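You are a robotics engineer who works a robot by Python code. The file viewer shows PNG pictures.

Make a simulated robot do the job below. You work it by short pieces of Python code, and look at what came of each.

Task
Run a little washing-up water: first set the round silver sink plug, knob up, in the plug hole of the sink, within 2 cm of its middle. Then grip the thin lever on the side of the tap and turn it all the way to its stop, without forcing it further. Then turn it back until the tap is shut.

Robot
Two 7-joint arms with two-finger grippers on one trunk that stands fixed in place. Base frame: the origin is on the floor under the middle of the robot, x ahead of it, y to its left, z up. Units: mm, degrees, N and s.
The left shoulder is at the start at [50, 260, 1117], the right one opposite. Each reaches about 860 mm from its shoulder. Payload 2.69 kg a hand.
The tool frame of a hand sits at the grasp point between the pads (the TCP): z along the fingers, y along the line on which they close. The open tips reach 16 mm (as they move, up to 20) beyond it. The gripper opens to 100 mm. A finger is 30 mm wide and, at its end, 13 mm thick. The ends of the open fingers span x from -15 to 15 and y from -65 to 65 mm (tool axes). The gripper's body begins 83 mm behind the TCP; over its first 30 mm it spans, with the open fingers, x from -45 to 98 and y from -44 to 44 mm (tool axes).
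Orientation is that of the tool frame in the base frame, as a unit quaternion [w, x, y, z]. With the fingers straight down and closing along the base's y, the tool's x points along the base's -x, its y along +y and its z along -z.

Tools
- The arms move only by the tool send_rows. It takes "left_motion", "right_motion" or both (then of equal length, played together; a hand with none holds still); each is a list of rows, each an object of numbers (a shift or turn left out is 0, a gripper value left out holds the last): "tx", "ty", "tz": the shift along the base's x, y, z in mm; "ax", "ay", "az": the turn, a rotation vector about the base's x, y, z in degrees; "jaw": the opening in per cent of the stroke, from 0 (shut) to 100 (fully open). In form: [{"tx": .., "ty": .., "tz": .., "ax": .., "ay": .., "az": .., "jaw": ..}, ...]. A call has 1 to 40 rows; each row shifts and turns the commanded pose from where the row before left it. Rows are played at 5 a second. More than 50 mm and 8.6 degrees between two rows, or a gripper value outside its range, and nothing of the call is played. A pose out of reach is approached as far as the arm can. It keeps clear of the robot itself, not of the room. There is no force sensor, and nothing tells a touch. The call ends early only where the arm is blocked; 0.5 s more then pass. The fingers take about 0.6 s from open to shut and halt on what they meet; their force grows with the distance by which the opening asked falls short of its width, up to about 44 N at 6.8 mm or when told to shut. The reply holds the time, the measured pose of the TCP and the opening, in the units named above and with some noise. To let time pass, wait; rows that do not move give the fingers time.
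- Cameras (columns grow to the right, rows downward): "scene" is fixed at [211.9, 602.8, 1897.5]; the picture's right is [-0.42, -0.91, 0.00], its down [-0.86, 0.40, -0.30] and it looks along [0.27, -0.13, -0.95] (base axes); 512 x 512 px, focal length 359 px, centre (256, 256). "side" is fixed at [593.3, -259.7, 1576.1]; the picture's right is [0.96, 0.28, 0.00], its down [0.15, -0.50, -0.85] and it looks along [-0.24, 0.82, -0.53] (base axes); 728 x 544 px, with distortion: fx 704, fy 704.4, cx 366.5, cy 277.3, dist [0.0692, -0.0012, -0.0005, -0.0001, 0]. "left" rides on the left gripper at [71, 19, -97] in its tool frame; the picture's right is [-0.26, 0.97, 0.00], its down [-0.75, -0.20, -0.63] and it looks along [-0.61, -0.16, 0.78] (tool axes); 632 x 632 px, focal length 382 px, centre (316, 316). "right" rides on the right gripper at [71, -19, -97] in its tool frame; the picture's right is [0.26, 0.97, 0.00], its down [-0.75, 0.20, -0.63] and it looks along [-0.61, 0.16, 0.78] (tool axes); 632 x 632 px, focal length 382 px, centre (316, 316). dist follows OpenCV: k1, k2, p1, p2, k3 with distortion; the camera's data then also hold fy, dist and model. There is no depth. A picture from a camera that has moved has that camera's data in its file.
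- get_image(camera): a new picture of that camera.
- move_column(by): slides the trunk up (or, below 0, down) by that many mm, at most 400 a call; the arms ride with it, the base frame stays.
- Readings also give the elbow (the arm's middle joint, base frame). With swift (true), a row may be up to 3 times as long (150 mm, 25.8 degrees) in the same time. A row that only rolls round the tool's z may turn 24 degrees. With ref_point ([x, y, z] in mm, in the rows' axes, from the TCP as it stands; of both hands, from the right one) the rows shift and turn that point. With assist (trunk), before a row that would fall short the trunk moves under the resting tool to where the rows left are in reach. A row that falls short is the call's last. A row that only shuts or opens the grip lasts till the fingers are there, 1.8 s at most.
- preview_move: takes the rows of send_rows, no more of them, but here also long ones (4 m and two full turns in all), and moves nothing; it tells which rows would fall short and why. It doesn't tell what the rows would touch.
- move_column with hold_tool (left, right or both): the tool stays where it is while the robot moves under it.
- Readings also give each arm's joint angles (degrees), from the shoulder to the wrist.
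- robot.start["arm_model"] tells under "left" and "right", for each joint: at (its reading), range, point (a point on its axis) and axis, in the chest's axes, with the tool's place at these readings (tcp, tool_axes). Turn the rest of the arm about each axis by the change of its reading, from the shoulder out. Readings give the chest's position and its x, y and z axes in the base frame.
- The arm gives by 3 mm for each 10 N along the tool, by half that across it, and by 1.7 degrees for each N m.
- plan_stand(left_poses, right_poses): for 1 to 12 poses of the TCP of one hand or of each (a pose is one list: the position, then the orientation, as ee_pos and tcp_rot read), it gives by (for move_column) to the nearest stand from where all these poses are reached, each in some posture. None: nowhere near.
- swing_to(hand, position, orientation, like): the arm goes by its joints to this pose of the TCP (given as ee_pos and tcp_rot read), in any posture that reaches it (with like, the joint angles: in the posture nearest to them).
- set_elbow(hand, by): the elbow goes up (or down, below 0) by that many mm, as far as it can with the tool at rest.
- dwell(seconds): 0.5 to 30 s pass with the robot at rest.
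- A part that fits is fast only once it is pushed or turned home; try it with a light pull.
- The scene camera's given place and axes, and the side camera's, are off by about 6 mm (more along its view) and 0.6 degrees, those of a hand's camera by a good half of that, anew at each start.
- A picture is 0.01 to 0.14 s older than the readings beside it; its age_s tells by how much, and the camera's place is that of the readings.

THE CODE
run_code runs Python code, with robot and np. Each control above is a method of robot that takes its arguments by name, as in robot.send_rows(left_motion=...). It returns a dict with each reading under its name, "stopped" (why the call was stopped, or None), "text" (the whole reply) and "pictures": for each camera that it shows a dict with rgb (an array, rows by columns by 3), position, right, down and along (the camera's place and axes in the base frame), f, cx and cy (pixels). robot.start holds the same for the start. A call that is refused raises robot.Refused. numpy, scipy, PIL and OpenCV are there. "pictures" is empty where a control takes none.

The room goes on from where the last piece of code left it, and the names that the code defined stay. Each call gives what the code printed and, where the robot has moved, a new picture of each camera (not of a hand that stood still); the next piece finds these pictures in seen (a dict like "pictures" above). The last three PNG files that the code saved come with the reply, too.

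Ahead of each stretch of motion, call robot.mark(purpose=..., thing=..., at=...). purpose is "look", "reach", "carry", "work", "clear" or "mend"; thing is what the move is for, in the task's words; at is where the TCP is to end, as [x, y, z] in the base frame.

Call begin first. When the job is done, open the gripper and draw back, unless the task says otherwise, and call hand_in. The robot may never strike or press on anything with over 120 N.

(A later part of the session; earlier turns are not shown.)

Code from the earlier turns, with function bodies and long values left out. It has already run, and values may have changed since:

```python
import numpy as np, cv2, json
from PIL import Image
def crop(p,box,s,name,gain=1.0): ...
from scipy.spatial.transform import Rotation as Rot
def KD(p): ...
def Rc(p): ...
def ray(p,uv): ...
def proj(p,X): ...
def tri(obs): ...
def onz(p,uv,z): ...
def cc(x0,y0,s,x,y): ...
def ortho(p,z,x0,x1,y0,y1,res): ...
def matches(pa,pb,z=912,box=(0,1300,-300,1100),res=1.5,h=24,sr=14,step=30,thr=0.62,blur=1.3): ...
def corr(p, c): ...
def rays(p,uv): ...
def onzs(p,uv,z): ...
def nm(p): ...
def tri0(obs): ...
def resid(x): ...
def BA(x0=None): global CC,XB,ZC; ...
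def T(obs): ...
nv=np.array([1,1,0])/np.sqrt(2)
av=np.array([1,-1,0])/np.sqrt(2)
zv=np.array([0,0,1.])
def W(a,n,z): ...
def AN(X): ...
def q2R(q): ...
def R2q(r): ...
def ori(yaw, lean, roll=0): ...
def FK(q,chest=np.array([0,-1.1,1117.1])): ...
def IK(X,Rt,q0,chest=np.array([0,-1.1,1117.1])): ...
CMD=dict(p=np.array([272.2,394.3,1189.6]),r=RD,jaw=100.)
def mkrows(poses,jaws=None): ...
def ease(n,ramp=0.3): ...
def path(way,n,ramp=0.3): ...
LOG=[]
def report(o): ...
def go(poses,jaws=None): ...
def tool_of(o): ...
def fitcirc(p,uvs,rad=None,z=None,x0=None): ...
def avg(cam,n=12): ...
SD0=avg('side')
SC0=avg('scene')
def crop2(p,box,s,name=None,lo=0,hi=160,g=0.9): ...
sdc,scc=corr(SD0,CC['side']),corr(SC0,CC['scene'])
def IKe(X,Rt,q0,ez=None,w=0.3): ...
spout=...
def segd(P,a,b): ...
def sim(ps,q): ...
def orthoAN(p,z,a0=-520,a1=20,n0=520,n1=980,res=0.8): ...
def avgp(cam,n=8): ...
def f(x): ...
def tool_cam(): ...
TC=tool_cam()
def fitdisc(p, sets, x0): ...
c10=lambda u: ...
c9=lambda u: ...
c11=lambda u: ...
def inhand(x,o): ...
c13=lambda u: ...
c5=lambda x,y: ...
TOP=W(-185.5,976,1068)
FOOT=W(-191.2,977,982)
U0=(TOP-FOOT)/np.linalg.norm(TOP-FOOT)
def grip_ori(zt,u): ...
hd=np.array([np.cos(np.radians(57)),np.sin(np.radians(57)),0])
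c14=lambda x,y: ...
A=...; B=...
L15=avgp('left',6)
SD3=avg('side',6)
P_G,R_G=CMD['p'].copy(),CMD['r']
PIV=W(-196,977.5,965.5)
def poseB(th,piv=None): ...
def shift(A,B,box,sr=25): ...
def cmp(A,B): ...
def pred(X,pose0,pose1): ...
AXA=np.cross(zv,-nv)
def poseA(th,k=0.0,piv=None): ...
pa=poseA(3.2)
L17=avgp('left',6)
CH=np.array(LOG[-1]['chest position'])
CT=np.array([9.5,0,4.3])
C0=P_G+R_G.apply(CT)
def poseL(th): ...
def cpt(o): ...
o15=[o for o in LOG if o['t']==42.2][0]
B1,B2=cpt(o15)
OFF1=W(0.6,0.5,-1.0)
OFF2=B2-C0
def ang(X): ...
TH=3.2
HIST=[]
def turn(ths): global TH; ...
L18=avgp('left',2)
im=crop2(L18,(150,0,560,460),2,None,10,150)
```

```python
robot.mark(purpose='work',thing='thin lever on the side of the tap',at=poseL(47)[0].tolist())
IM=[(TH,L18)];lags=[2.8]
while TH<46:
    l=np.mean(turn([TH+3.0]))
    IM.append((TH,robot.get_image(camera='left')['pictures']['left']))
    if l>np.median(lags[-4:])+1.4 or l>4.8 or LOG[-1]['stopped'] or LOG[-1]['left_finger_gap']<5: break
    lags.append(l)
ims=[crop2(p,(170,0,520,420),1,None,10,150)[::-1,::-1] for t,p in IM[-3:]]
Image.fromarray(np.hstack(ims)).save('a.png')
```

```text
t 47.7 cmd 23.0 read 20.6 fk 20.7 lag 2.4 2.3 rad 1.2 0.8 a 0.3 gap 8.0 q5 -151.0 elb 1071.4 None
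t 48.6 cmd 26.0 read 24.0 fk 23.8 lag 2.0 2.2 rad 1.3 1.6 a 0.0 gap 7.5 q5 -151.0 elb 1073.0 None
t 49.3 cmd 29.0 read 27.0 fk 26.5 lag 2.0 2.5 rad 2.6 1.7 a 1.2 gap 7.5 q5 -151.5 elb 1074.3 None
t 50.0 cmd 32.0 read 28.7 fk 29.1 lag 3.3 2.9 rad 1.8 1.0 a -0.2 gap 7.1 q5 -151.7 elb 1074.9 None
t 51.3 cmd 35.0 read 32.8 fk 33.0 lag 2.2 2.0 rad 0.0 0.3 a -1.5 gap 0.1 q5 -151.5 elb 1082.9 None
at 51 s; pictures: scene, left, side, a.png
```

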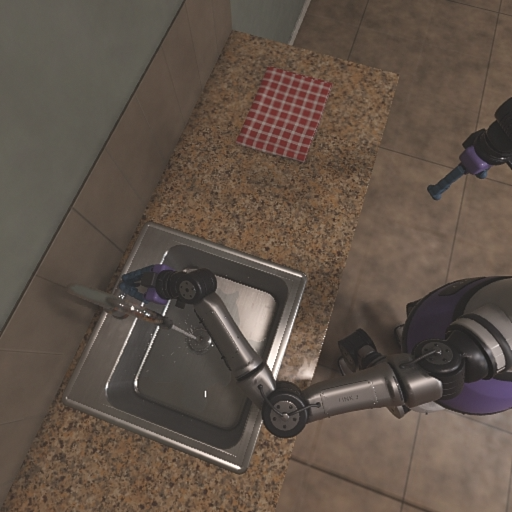

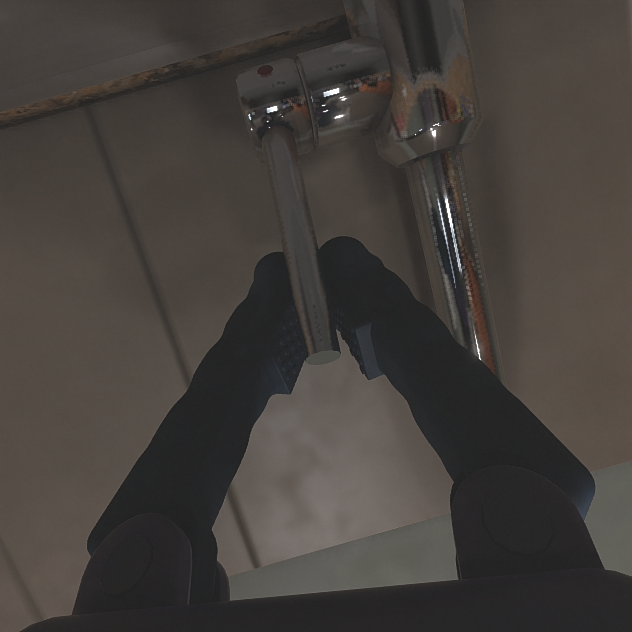

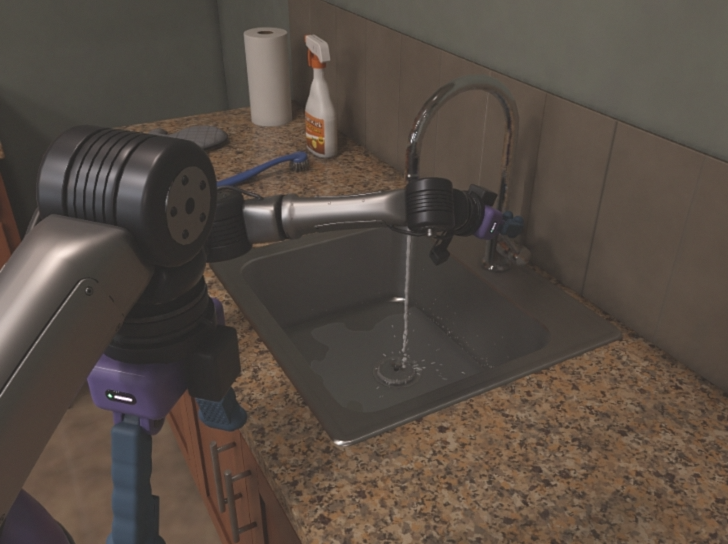

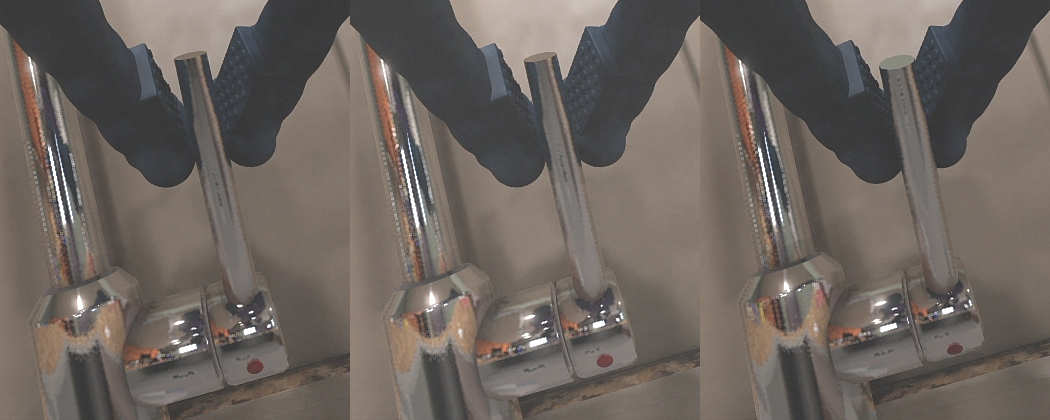

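```python
L19=seen['left'];SD4=seen['side'];SC4=seen['scene'];o19=LOG[-1]
im=crop2(L19,(200,20,440,400),3,None,10,140);Image.fromarray(im[::-1,::-1]).save('a.png')
im=crop2(SD4,(460,190,550,280),11,None,15,140)
for th in (30,40,50,60):
    Q=Rot.from_rotvec(AXA*np.radians(th))
    u=(proj(sdc,[PIV+Q.apply(FOOT-PIV),PIV+Q.apply(TOP-PIV)])-[460,190])*11
    for k in u: cv2.circle(im,tuple(int(v) for v in k),4,(0,255,0),-1)
Image.fromarray(im).save('b.png')
RED=W(-192,962.5,966);TOPh=W(-183.6,976.4,1069.5)
for th in range(30,61,5):
    Q=Rot.from_rotvec(AXA*np.radians(th));T_=PIV+Q.apply(TOPh-PIV)
    print(th,'red',proj(L19,PIV+Q.apply(RED-PIV)).round(1),'top',proj(L19,T_).round(1),'w',round(9.4*382/((T_-L19['position'])@L19['along']),1))
print('body',proj(L19,W(-203.9,977.5,965.5)))
```

```text
30 red [267.7  75.2] top [325.1 371.3] w 31.5
35 red [266.9  72.6] top [322.5 364. ] w 34.0
40 red [266.2  70.3] top [318.6 352.5] w 36.9
45 red [265.5  68.4] top [313.2 336. ] w 40.0
50 red [265.   66.8] top [306.  313.5] w 43.6
55 red [264.5  65.6] top [296.7 283.9] w 47.5
60 red [264.2  64.8] top [285. 246.] w 51.7
body [304.99018764 100.91311966]
at 51 s; pictures: a.png, b.png
```

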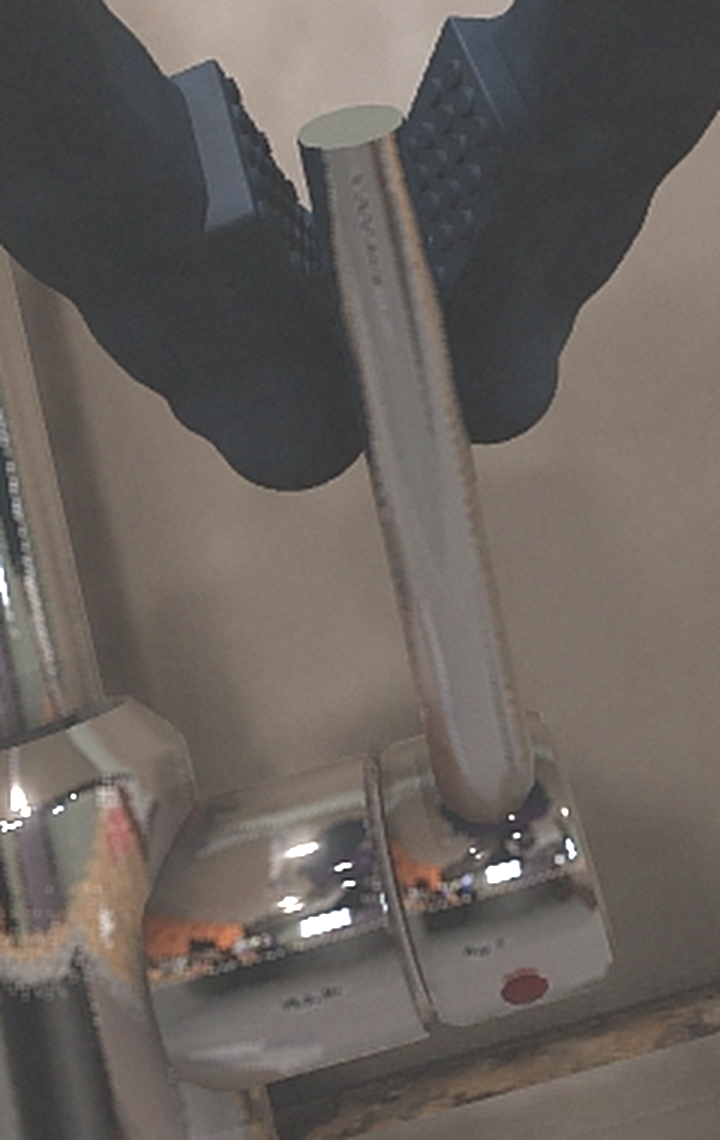

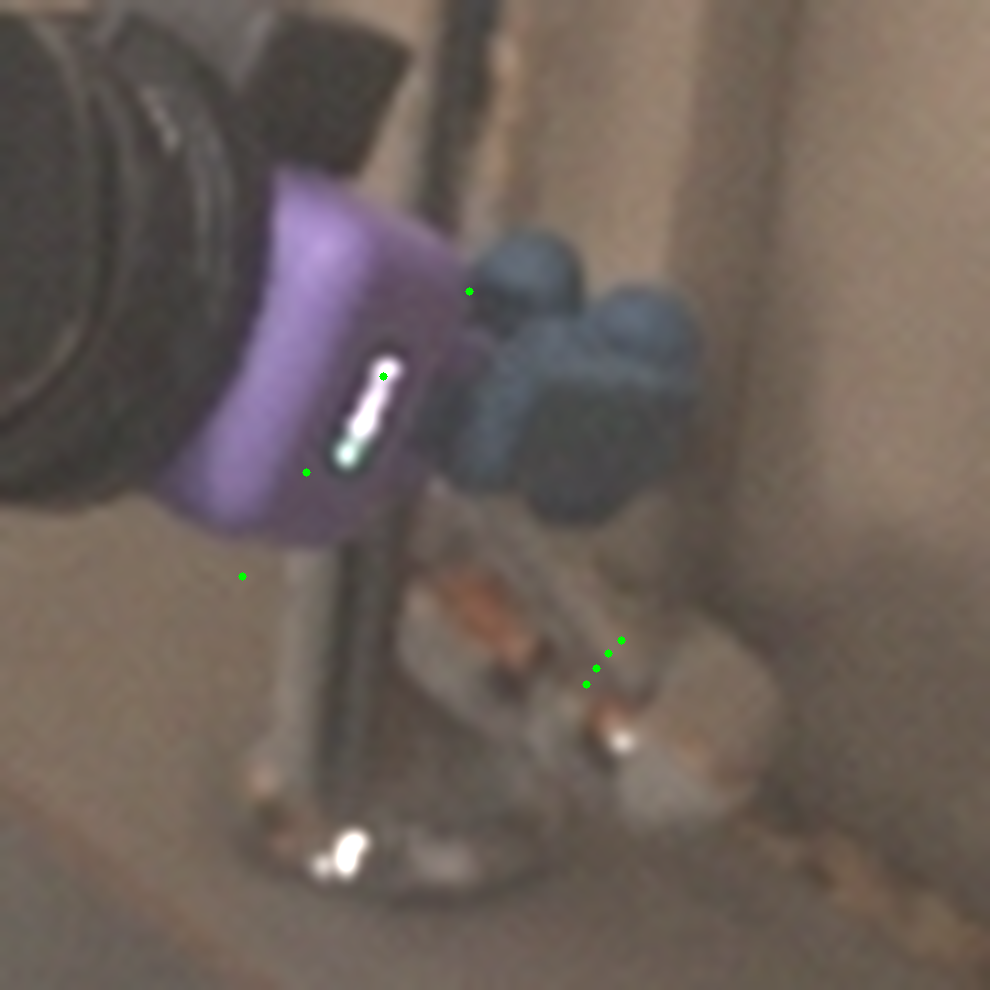

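```python
CT=np.array([0,0,10.5]);C0=W(-185.4,976.8,965.5+82)
def poseL(th):
    Q=Rot.from_rotvec(AXA*np.radians(th));r=Rot.from_rotvec(AXA*np.radians(-4+12.5*np.tanh(th/30)))*R_G
    return PIV+Q.apply(C0-PIV)-r.apply(CT),r
pn=poseL(39.3);print(CMD['r'].inv().apply(pn[0]-CMD['p']).round(1))
robot.mark(purpose='mend',thing='thin lever on the side of the tap',at=pn[0].tolist())
ps=path([pn],3,0.3)
o=go([(CMD['p'].copy(),CMD['r'])]+ps,[26,None,None,None]);TH=39.3
L20=robot.get_image(camera='left')['pictures']['left']
im=crop2(L20,(200,40,440,420),3,None,10,140)
def mk(im,uv,box,s,col=(0,255,0)): cv2.circle(im,(int((uv[0]-box[0])*s),int((uv[1]-box[1])*s)),3,col,-1)
for X in ([0,0,10.5],[7,0,10.5],[-7,0,10.5]): mk(im,proj(TC,X),(200,40),3)
Image.fromarray(im[::-1,::-1]).save('a.png')
p,r=tool_of(o)
for th in (36,38,40,42):
    Q=Rot.from_rotvec(AXA*np.radians(th));T_=PIV+Q.apply(TOPh-PIV);u=proj(L20,T_)
    print(th,'top in crop',((440-u[0])*3).round(),((420-u[1])*3).round(),'w',round(3*9.4*382/((T_-L20['position'])@L20['along']),1),'tool',r.inv().apply(PIV+Q.apply(C0-PIV)-p).round(1))
```

```text
[ 10.4   1.  -16.5]
t 53.0 stopped None pos [ 517.7  777.5 1032.5] AN [-183.7  915.8 1032.5] err(a,n,z) [-0.1  0.1 -0.7] rot err [ 0.01  0.11 -0.09] gap 26.1
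  q [45.8, 82.8, -38.7, 82.1, -150.9, 60.7, -117.9] elbow [-346.6  483.8 1088. ] chest [0.0, -0.8, 1116.6]
36 top in crop 334.0 219.0 w 85.8 tool [-4.8 -0.6 12.1]
38 top in crop 337.0 232.0 w 88.1 tool [-2.3 -0.3 10.9]
40 top in crop 341.0 245.0 w 90.5 tool [0.4 0.  9.7]
42 top in crop 345.0 261.0 w 92.9 tool [3.  0.3 8.7]
at 53 s; pictures: scene, left, side, a.png
```

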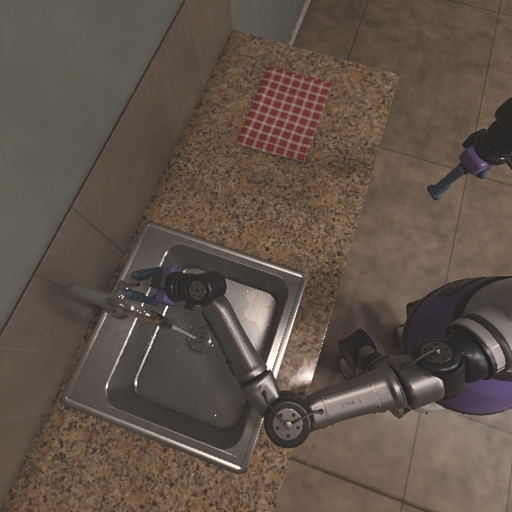

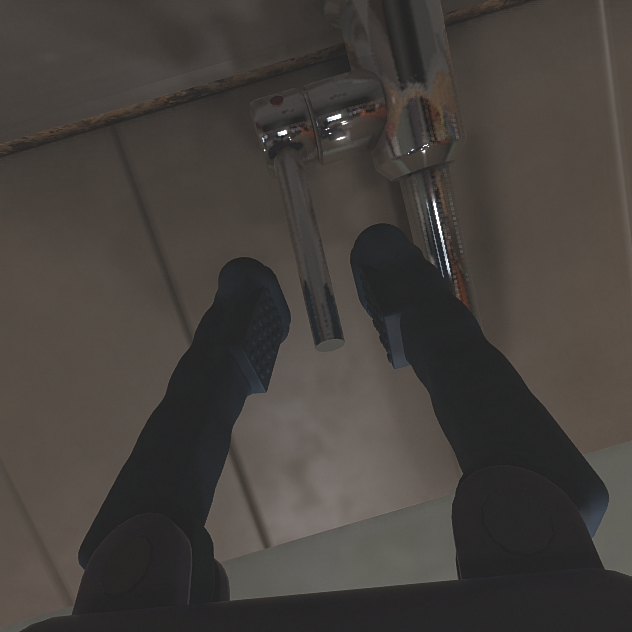

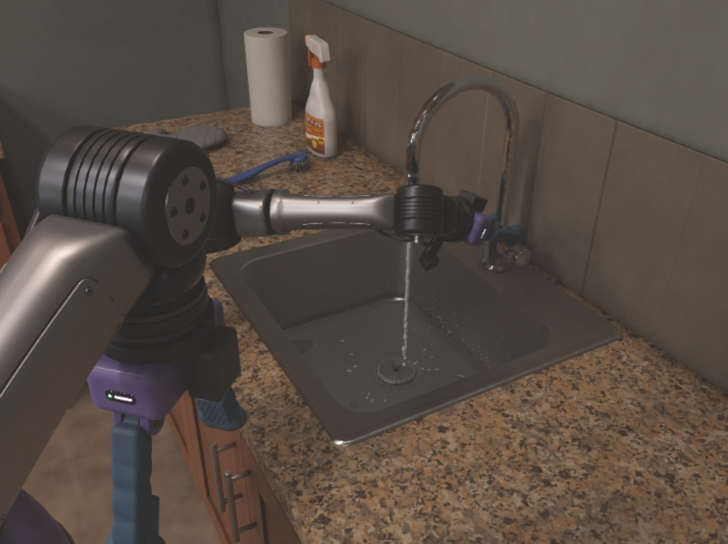

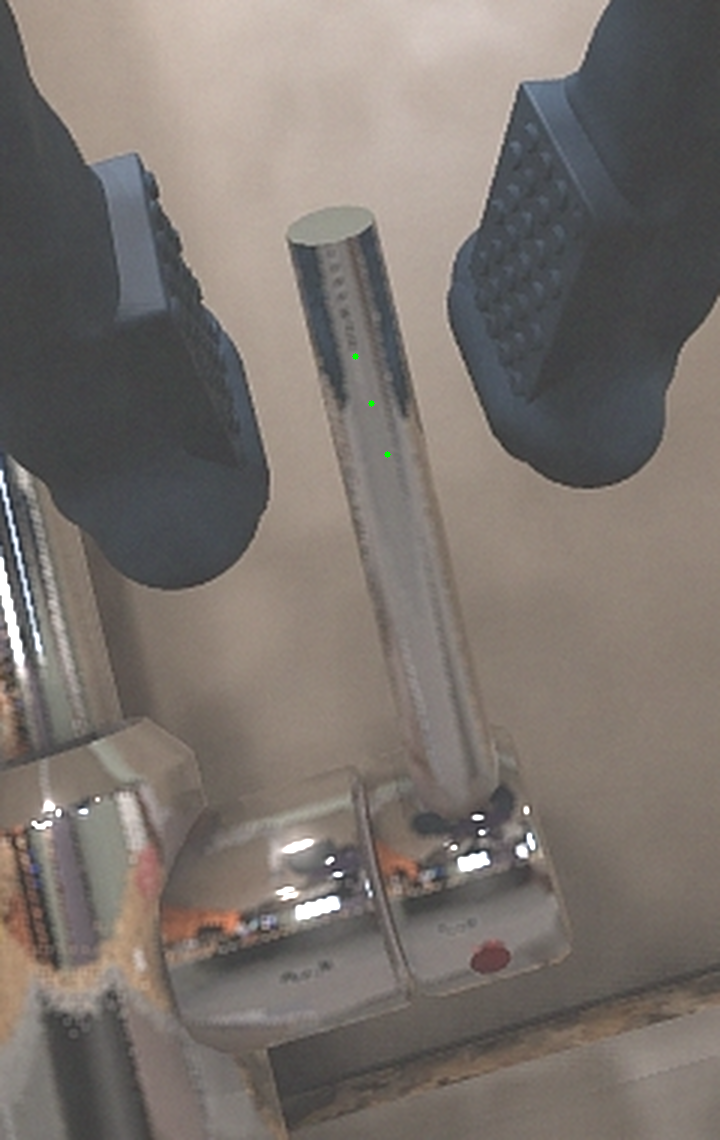

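```python
robot.mark(purpose='mend',thing='thin lever on the side of the tap',at=poseL(38.3)[0].tolist())
o=go([poseL(38.3)]*3,[16,9,4]);TH=38.3
o=robot.dwell(seconds=0.5);report(o)
a,b=cpt(o);Cn=CMD['p']+CMD['r'].apply(CT);OFF1=W(0.3,0.3,-0.8);OFF2=b-Cn;print(AN(a-Cn),AN(OFF2))
def pic(): return robot.get_image(camera='left')['pictures']['left']
HP=W(-222,965,968)
def hubpx(th):
    p,r=poseL(th);return proj(TC,r.inv().apply(HP-p))
def progress(A,B,th0):
    c=hubpx(th0);box=tuple(int(v) for v in (c[0]-45,c[1]-45,c[0]+70,c[1]+45))
    s=shift(A,B,box);J=hubpx(th0+0.5)-hubpx(th0-0.5)
    return float(np.dot(s[:2],J)/(J@J)),s
print(hubpx(38),hubpx(39)-hubpx(38))
PREV=pic();L21=PREV;TA=38.3
def step(d):
    global PREV,TA
    turn([TH+d]);B=pic();g,s=progress(PREV,B,TA);TA+=g
    print(f'    moved {g:.2f} of {d}; at {TA:.2f}; lag {TH-TA:.2f}',s,'rod',shift(L21,B,(308,325,352,358)));PREV=B;return g
robot.mark(purpose='work',thing='thin lever on the side of the tap',at=poseL(41)[0].tolist())
step(2.6)
im=np.hstack([crop2(p,(200,40,440,420),2,None,10,140)[::-1,::-1] for p in (L21,PREV)]);Image.fromarray(im).save('a.png')
```

```text
t 58.9 stopped None pos [ 519.2  779.  1033.7] AN [-183.7  918.  1033.7] err(a,n,z) [-0.1  1.1 -0.4] rot err [-0.12  0.08 -0.2 ] gap 11.7
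  q [46.1, 82.5, -38.6, 81.5, -150.7, 60.7, -118.6] elbow [-345.8  486.1 1091.4] chest [-0.1, -0.9, 1116.6]
t 59.7 stopped None pos [ 519.2  779.  1033.7] AN [-183.7  918.  1033.7] err(a,n,z) [-0.1  1.1 -0.4] rot err [-0.12  0.08 -0.2 ] gap 11.7
  q [46.1, 82.5, -38.6, 81.5, -150.7, 60.7, -118.6] elbow [-345.8  486.1 1091.4] chest [-0.1, -0.9, 1116.6]
[-0.1  1.1 -0.4] [0.4 0.6 0. ]
[356.19381561 105.78469103] [0.12944033 2.96022158]
t 60.5 cmd 40.9 read 38.1 fk 38.5 lag 2.8 2.4 rad -0.1 1.2 a -0.5 gap 11.7 q5 -151.1 elb 1089.6 None
    moved -0.10 of 2.6; at 38.20; lag 2.70 (0.27, -0.32, 0.9) rod (-0.1, 0.14, 0.99)
at 61 s; pictures: scene, left, side, a.png
```

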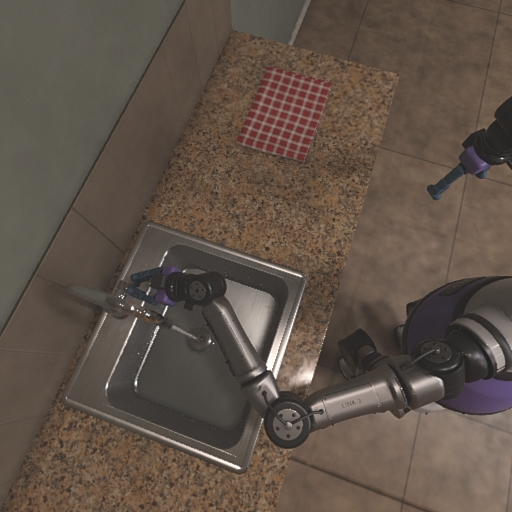

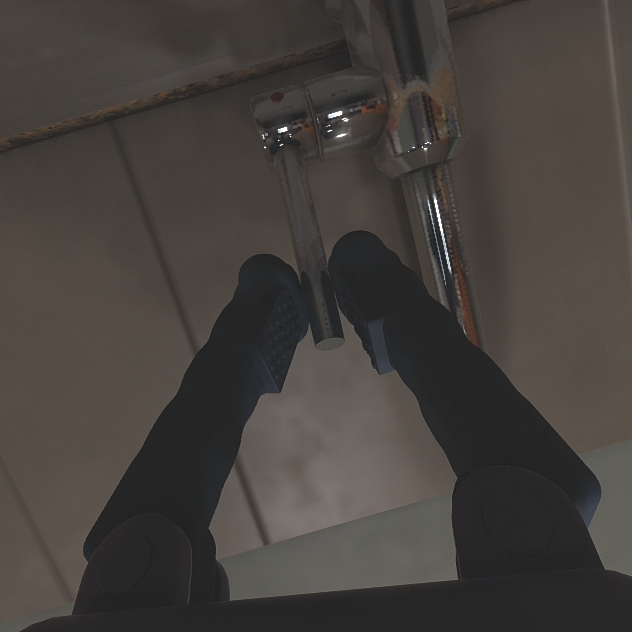

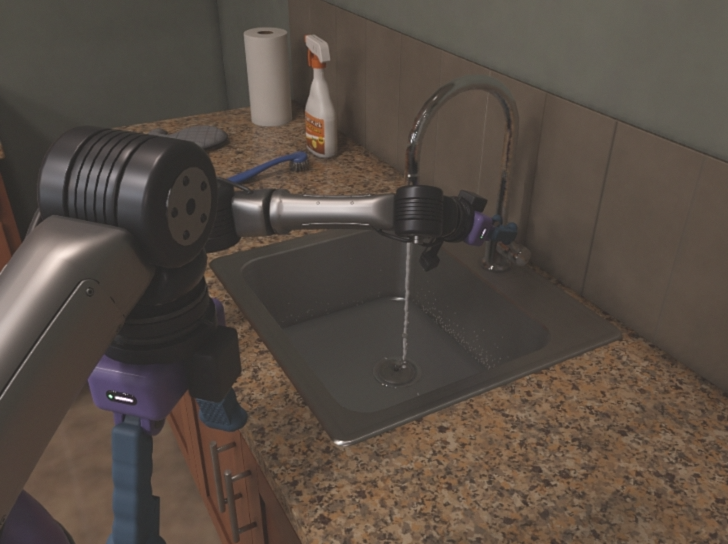

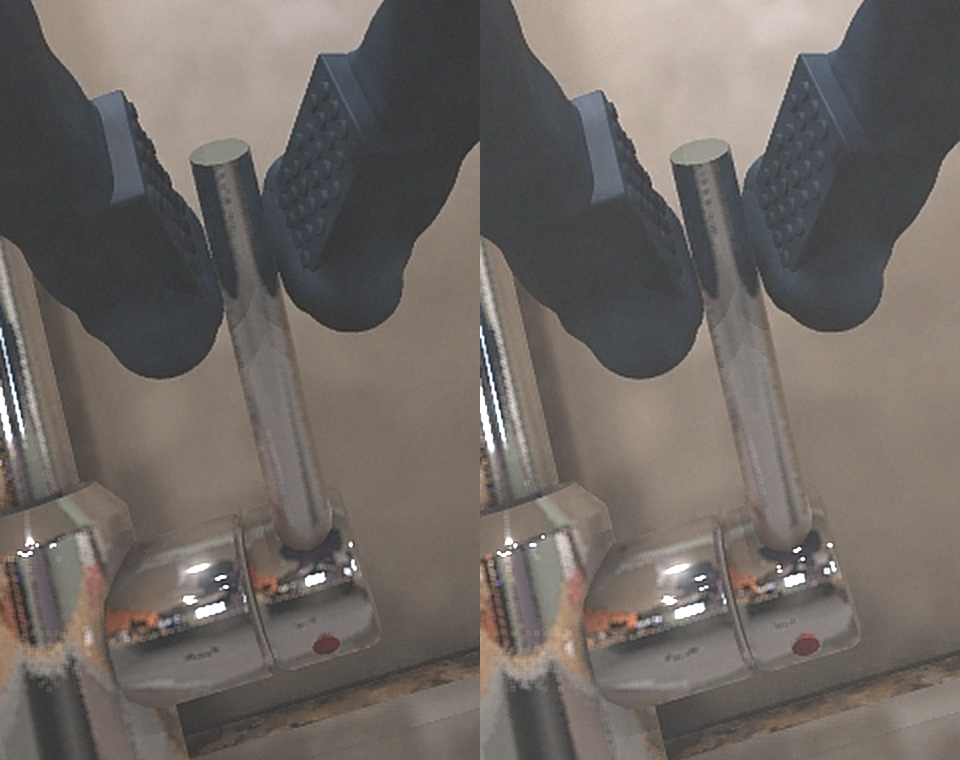

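```python
robot.mark(purpose='work',thing='thin lever on the side of the tap',at=poseL(42)[0].tolist())
g=step(1.2)
if g<0.35:
    step(-3.0)
im=np.hstack([crop2(p,(200,40,440,420),2,None,10,140)[::-1,::-1] for p in (L21,PREV)]);Image.fromarray(im).save('a.png')
```

```text
t 61.3 cmd 42.1 read 40.3 fk 39.4 lag 1.8 2.7 rad 0.8 1.4 a 0.1 gap 11.7 q5 -151.1 elb 1093.4 None
    moved 0.90 of 1.2; at 39.09; lag 3.01 (0.35, 2.65, 0.9) rod (-0.25, -0.31, 0.97)
at 62 s; pictures: scene, side, a.png
```

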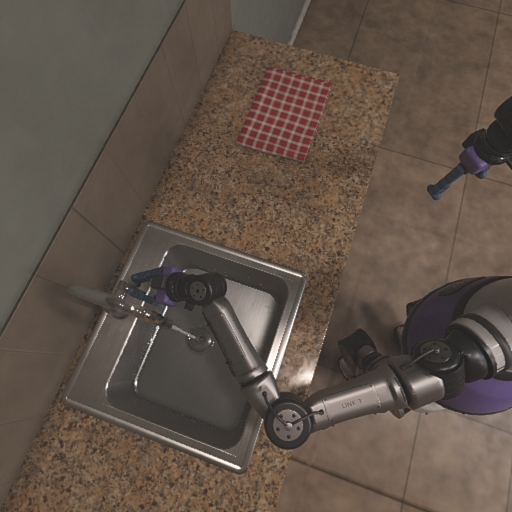

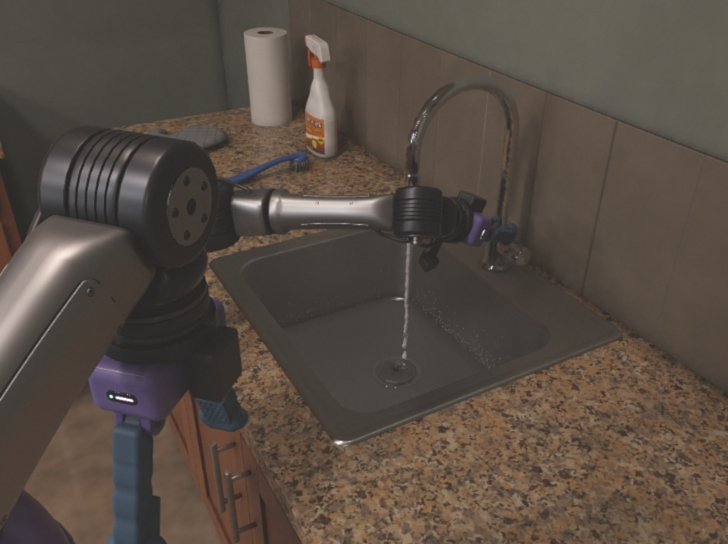

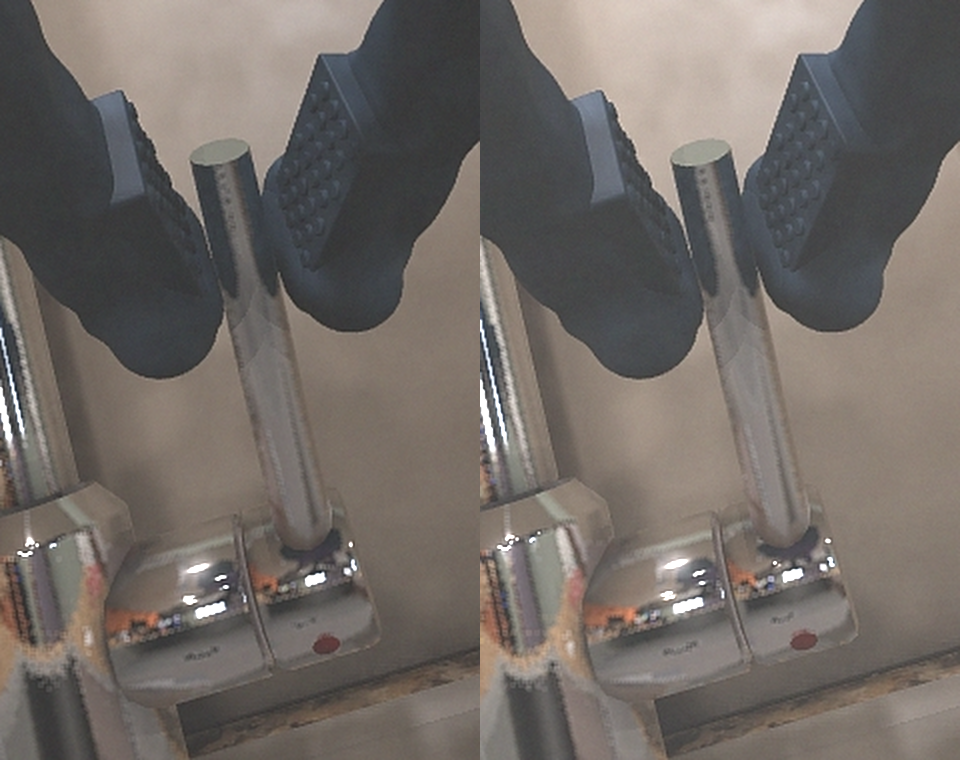

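```python
robot.mark(purpose='work',thing='thin lever on the side of the tap',at=poseL(62)[0].tolist())
deficit=0;d=2.0
while TH<64:
    g=step(d);o=LOG[-1]
    deficit=deficit+(d-g) if g<0.75*d else 0
    if deficit>1.1 or o['stopped'] or o['left_finger_gap']<10 : break
    d=1.0 if deficit>0 else 2.0
print('deficit',deficit)
im=np.hstack([crop2(p,(200,40,440,420),2,None,10,140)[::-1,::-1] for p in (L21,PREV)]);Image.fromarray(im).save('a.png')
```

```text
t 62.1 cmd 44.1 read 40.5 fk 39.3 lag 3.6 4.8 rad 0.8 2.3 a 0.1 gap 11.7 q5 -151.9 elb 1091.3 None
    moved -0.27 of 2.0; at 38.83; lag 5.27 (-0.43, -0.78, 0.89) rod (-0.16, -0.03, 0.99)
deficit 2.269504616162908
at 62 s; pictures: scene, side, a.png
```

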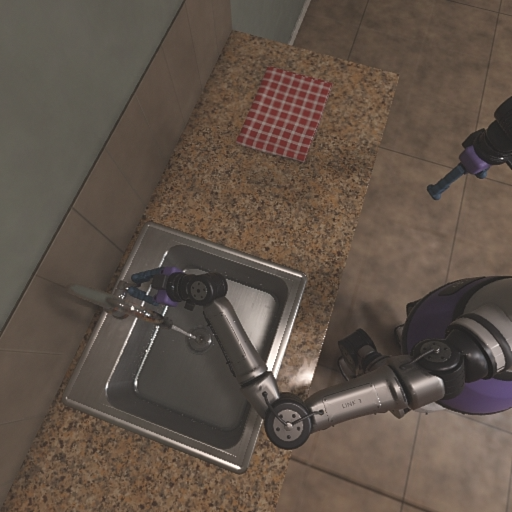

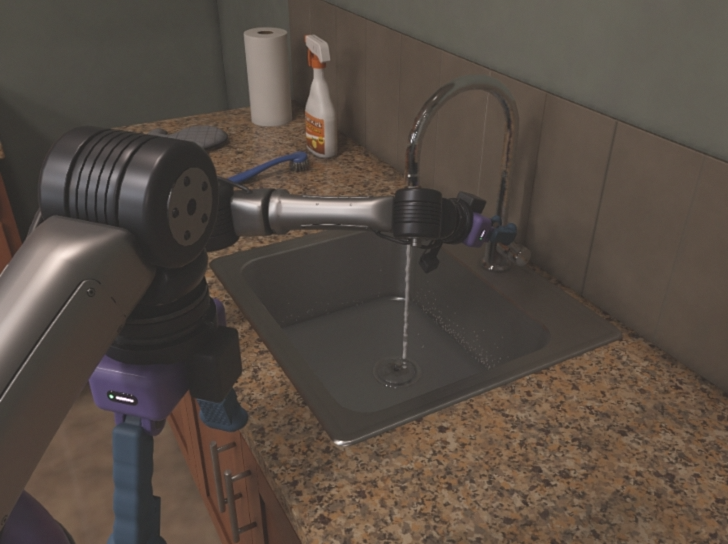

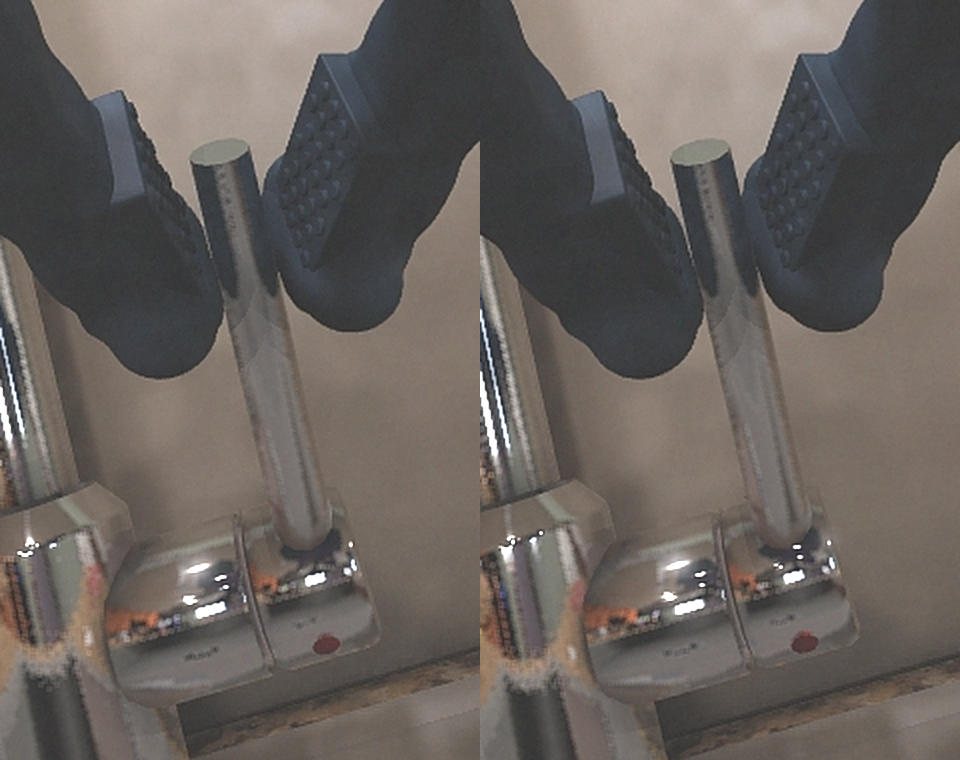

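```python
ths=list(TH+(0.0-TH)*ease(16,0.25))
robot.mark(purpose='work',thing='thin lever on the side of the tap',at=poseL(0)[0].tolist())
turn(ths);report(LOG[-1])
PREV=pic();L22=PREV
im=crop2(PREV,(180,0,560,420),2,None,10,150);Image.fromarray(im[::-1,::-1]).save('a.png')
```

```text
t 65.8 cmd 0.0 read 1.2 fk 1.3 lag -1.2 -1.3 rad 0.9 1.0 a 0.1 gap 11.7 q5 -148.5 elb 1075.8 None
t 65.8 stopped None pos [ 554.3  813.4 1053.9] AN [-183.2  967.1 1053.9] err(a,n,z) [ 0.4 -1.5  0.1] rot err [-0.16 -0.    0.  ] gap 11.7
  q [66.9, 66.7, -36.8, 56.3, -148.5, 67.7, -146.7] elbow [-265.9  527.6 1075.8] chest [0.0, 0.2, 1116.3]
at 66 s; pictures: scene, left, side, a.png
```

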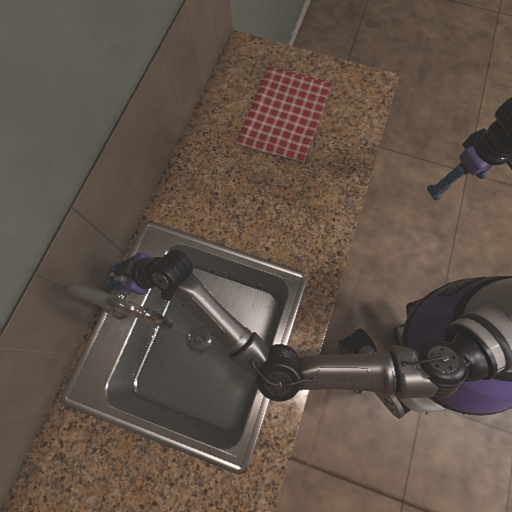

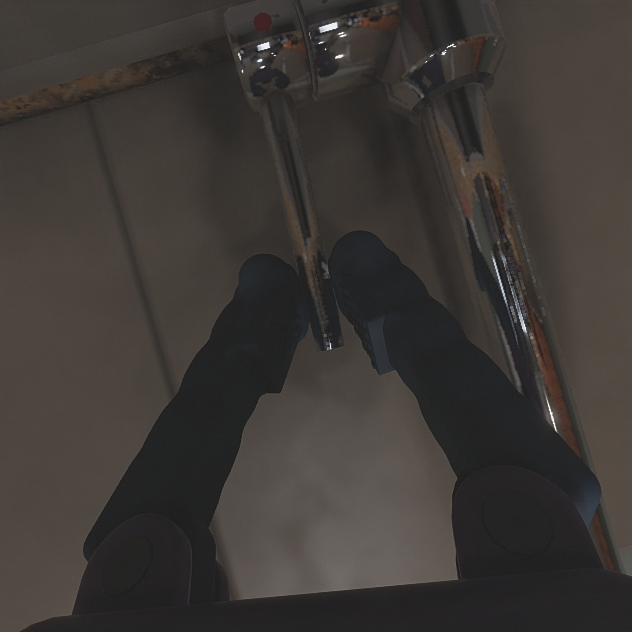

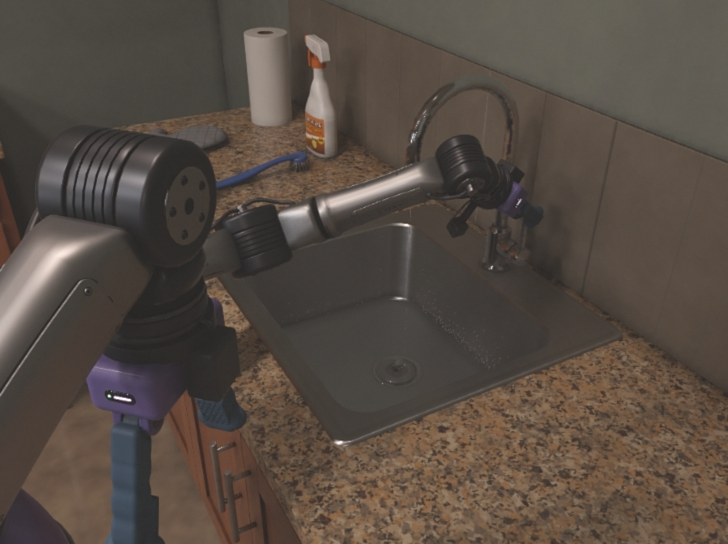

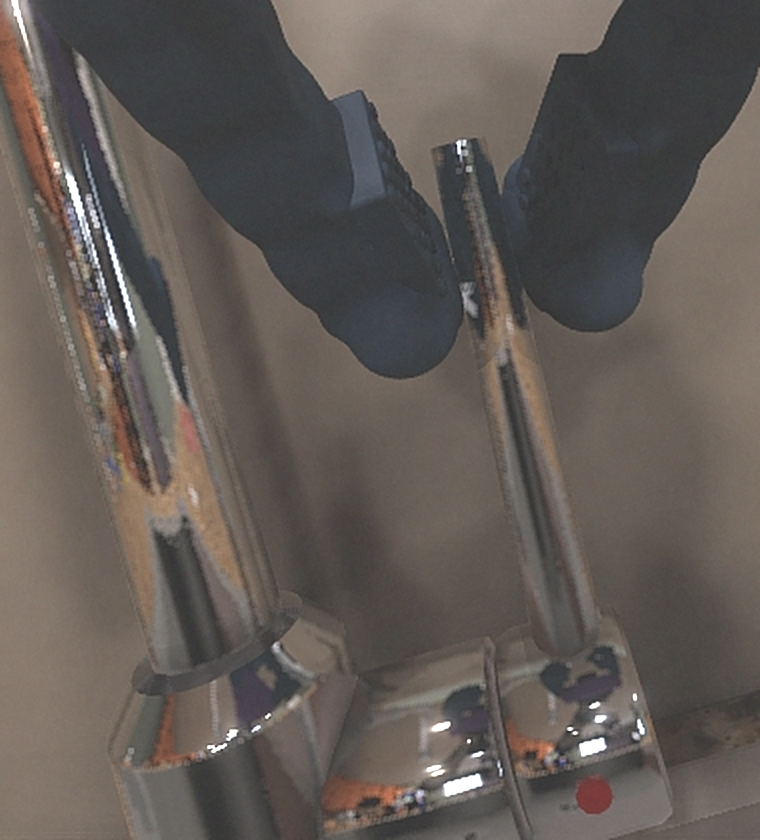

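```python
robot.mark(purpose='work',thing='thin lever on the side of the tap',at=poseL(-1.5)[0].tolist())
TA=1.2;L21=L22
for i in range(3):
    g=step(-1.3)
    if -g<0.6: break
SD5=avg('side',6)
A=crop2(SD3,(480,215,545,285),8,None,15,140);B=crop2(SD5,(480,215,545,285),8,None,15,140)
Image.fromarray(np.hstack([A,B])).save('a.png')
```

```text
t 66.8 cmd -1.3 read -0.5 fk -0.3 lag -0.8 -1.0 rad 2.1 0.5 a 0.0 gap 11.7 q5 -148.7 elb 1075.8 None
Traceback (most recent call last):
  File "code58", line 5, in <module>
    g=step(-1.3)
  File "code54", line 18, in step
    turn([TH+d]);B=pic();g,s=progress(PREV,B,TA);TA+=g
                             ~~~~~~~~^^^^^^^^^^^
  File "code54", line 12, in progress
    s=shift(A,B,box);J=hubpx(th0+0.5)-hubpx(th0-0.5)
  File "code47", line 12, in shift
    r=cv2.matchTemplate(b[y0:y1+2*sr,x0:x1+2*sr],a[y0:y1,x0:x1],cv2.TM_CCOEFF_NORMED)
cv2.error: OpenCV(4.12.0) /io/opencv/modules/imgproc/src/templmatch.cpp:587: error: (-215:Assertion failed) corr.rows <= img.rows + templ.rows - 1 && corr.cols <= img.cols + templ.cols - 1 in function 'crossCorr'
at 67 s; pictures: scene, side
```

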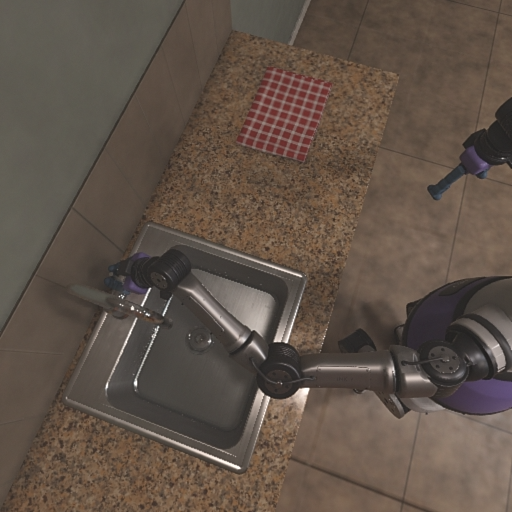

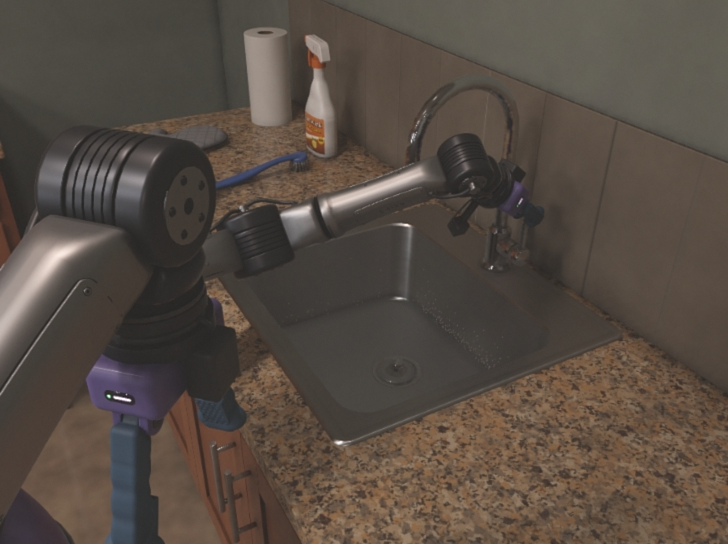

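```python
B=pic();print(shift(PREV,B,(300,26,420,100)),hubpx(0)-hubpx(1));PREV=B
SD5=avg('side',8)
def rodshift(A,B):
    # sideways shift of the visible rod, row by row
    out=[]
    for y0,y1 in ((226,233),(233,240),(240,247),(252,268)):
        x0,x1=(517,534) if y0<250 else (484,503)
        a=A['rgb'][y0:y1].mean(2);b=B['rgb'][y0:y1].mean(2);best=[]
        ds=np.arange(-3,3.01,0.05)
        for d in ds:
            bb=cv2.warpAffine(b.astype(np.float32),np.float32([[1,0,-d],[0,1,0]]),b.shape[::-1],flags=cv2.INTER_CUBIC)
            u=np.diff(a[:,x0:x1],axis=1).ravel();v=np.diff(bb[:,x0:x1],axis=1).ravel();best.append(np.corrcoef(u,v)[0,1])
        out.append((round(float(ds[np.argmax(best)]),2),round(float(max(best)),2)))
    return out
print('shut vs shut',rodshift(SD0,SD3));print('shut vs now',rodshift(SD0,SD5),rodshift(SD3,SD5))
X=FOOT+35*U0;print('px per degree',proj(sdc,X),proj(sdc,PIV+Rot.from_rotvec(AXA*np.radians(1)).apply(X-PIV))-proj(sdc,X))
A=crop2(SD3,(480,215,545,285),8,None,15,140);B_=crop2(SD5,(480,215,545,285),8,None,15,140)
Image.fromarray(np.hstack([A,B_])).save('a.png')
```

```text
(-0.02, -3.02, 0.92) [ 0.21985804 -2.56316949]
shut vs shut [(-0.05, 0.89), (-0.05, 0.94), (-0.1, 0.89), (-0.0, 0.99)]
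shut vs now [(-0.6, 0.88), (-0.25, 0.92), (-0.1, 0.84), (-0.0, 0.99)] [(-0.5, 0.91), (-0.2, 0.97), (-0.0, 0.96), (-0.0, 1.0)]
px per degree [523.68643395 228.40038958] [-0.42353429  0.13368886]
at 67 s; pictures: a.png
```

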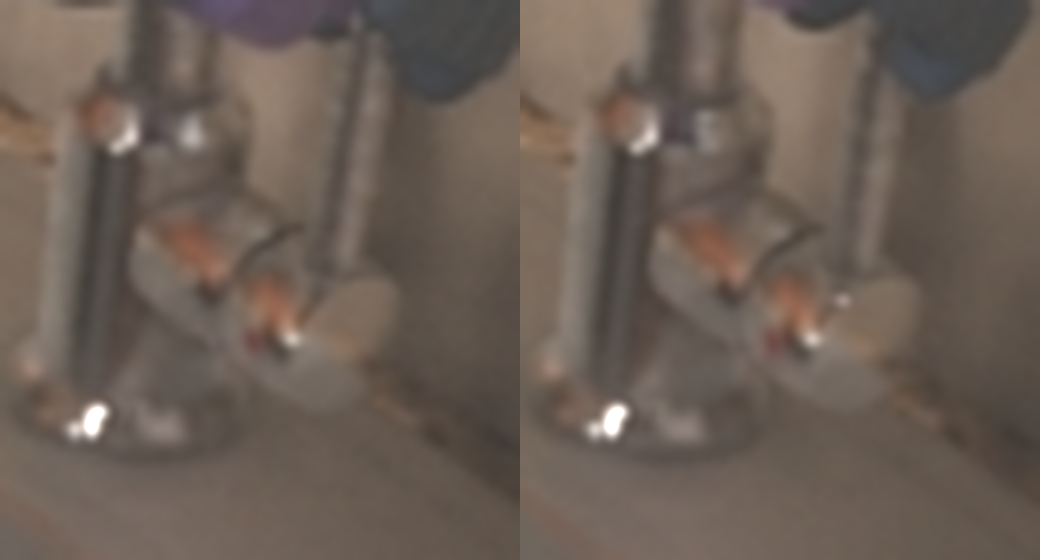

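```python
robot.mark(purpose='work',thing='thin lever on the side of the tap',at=poseL(-3.5)[0].tolist())
deficit=0
for i in range(3):
    turn([TH-1.2]);B=pic();s=shift(PREV,B,(300,26,420,100));PREV=B;g=s[1]/-2.56
    print('   moved',round(g,2),s);deficit+=max(0,1.2-g)
    if deficit>0.9: break
SD5=avg('side',8)
print('shut vs now',rodshift(SD0,SD5),rodshift(SD3,SD5))
A=crop2(SD3,(480,215,545,285),8,None,15,140);B_=crop2(SD5,(480,215,545,285),8,None,15,140)
Image.fromarray(np.hstack([A,B_])).save('a.png')
```

```text
t 67.5 cmd -2.5 read -1.3 fk -1.4 lag -1.2 -1.1 rad 0.7 -3.1 a -0.1 gap 11.7 q5 -147.9 elb 1082.0 None
   moved 0.82 (-0.07, -2.11, 0.95)
t 68.0 cmd -3.7 read -1.4 fk -2.0 lag -2.3 -1.7 rad 0.7 -3.8 a -0.1 gap 11.7 q5 -147.8 elb 1078.5 None
   moved -0.35 (0.18, 0.9, 0.97)
shut vs now [(-0.05, 0.94), (-0.05, 0.96), (-0.0, 0.9), (-0.0, 0.99)] [(-0.0, 0.96), (0.05, 0.98), (0.1, 0.98), (-0.0, 1.0)]
at 68 s; pictures: scene, side, a.png
```

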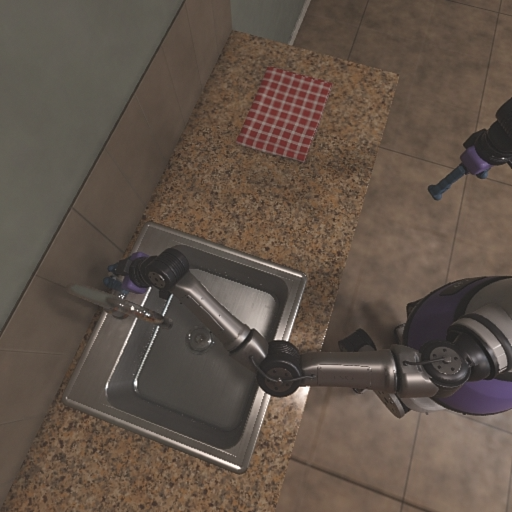

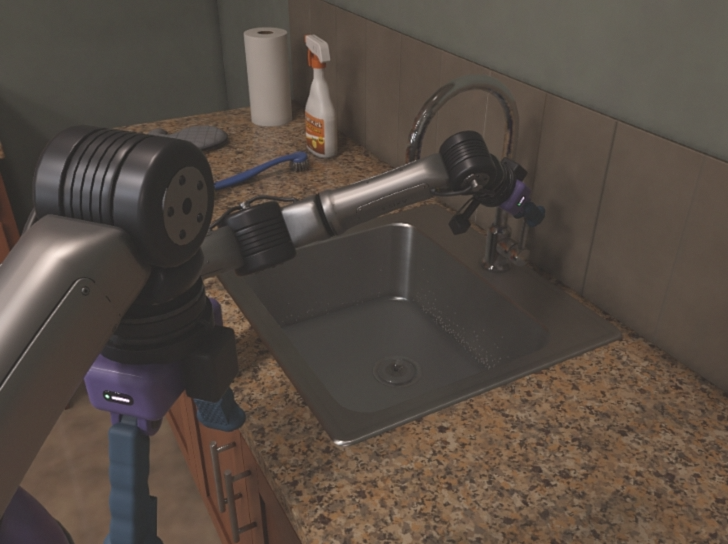

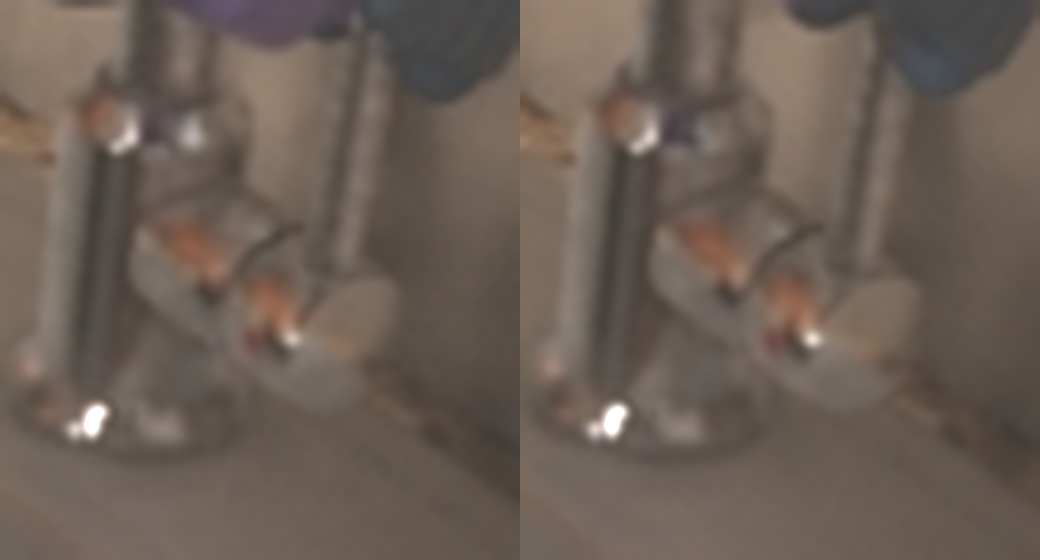

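```python
CH=np.array(LOG[-1]['chest position'])
p0,r0=CMD['p'].copy(),CMD['r']
END=W(-115,790,1075)
way=[(p0-50*hd+4*zv,r0),(END,ori(52,38))]
ps=path(way,10,0.3)
print(robot.preview_move(left_motion=mkrows(ps))['text'])
sim(ps,LOG[-1]['left_joint angles'])
robot.mark(purpose='clear',thing='thin lever on the side of the tap',at=END.tolist())
o=go([(p0,r0)],[34])
if o['left_finger_gap']>30:
    o=go(ps,[None]*4+[50,70,90,100,None,None])
SD6=avg('side',8);SC6=avg('scene',8)
print('shut vs now',rodshift(SD0,SD6))
crop2(SD6,(290,60,570,430),3,'a.png',15,140)
A=crop2(SC0,(95,265,145,325),10,None,20,200);B_=crop2(SC6,(95,265,145,325),10,None,20,200);C_=crop2(SC6,(175,310,225,370),10,None,20,170)
Image.fromarray(np.hstack([A,B_,C_])).save('b.png')
```

```text
every row is in reach
[-183.  969. 1054.] hand 106 fore 87 elb [-256.  528. 1082.] [  69.   66.  -39.   54. -148.   68. -148.] 0.0
[-180.  955. 1055.] hand 105 fore 91 elb [-271.  523. 1080.] [  66.   68.  -38.   60. -147.   70. -145.] 0.0
[-175.  932. 1057.] hand 105 fore 101 elb [-292.  514. 1082.] [  63.   72.  -38.   68. -145.   73. -140.] 0.0
[-167.  906. 1060.] hand 107 fore 118 elb [-311.  504. 1086.] [  60.   76.  -38.   76. -142.   76. -135.] 0.0
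[-158.  880. 1063.] hand 110 fore 135 elb [-324.  497. 1092.] [  58.   79.  -38.   83. -140.   80. -132.] 0.0
[-147.  853. 1066.] hand 115 fore 152 elb [-332.  492. 1097.] [  58.   81.  -38.   88. -136.   84. -129.] 0.0
[-136.  828. 1069.] hand 126 fore 169 elb [-336.  490. 1101.] [  58.   81.  -37.   92. -132.   88. -127.] 0.0
[-125.  806. 1072.] hand 138 fore 182 elb [-336.  490. 1102.] [  59.   81.  -36.   95. -129.   92. -126.] 0.0
[-118.  794. 1074.] hand 146 fore 189 elb [-334.  491. 1102.] [  59.   81.  -36.   96. -127.   94. -125.] 0.0
[-115.  790. 1075.] hand 149 fore 191 elb [-334.  492. 1102.] [  60.   81.  -35.   96. -126.   95. -125.] 0.0
t 68.9 stopped None pos [ 559.2  818.8 1054.5] AN [-183.6  974.4 1054.5] err(a,n,z) [0.  0.3 0.6] rot err [ 0.25 -0.13 -0.05] gap 33.4
  q [70.0, 64.9, -38.7, 51.9, -148.3, 67.0, -148.8] elbow [-251.1  532.5 1081.6] chest [-0.8, -0.1, 1119.8]
t 71.3 stopped None pos [ 477.4  640.7 1075.4] AN [-115.5  790.6 1075.4] err(a,n,z) [-0.5  0.6  0.4] rot err [ 0.05 -0.31 -0.17] gap 100.1
  q [59.0, 81.2, -34.5, 96.2, -125.9, 95.0, -124.9] elbow [-335.5  494.1 1103. ] chest [-0.6, 0.1, 1119.7]
shut vs now [(-0.05, 0.96), (-0.0, 0.97), (0.05, 0.98), (1.45, 0.14)]
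at 71 s; pictures: scene, left, side, a.png, b.png
```

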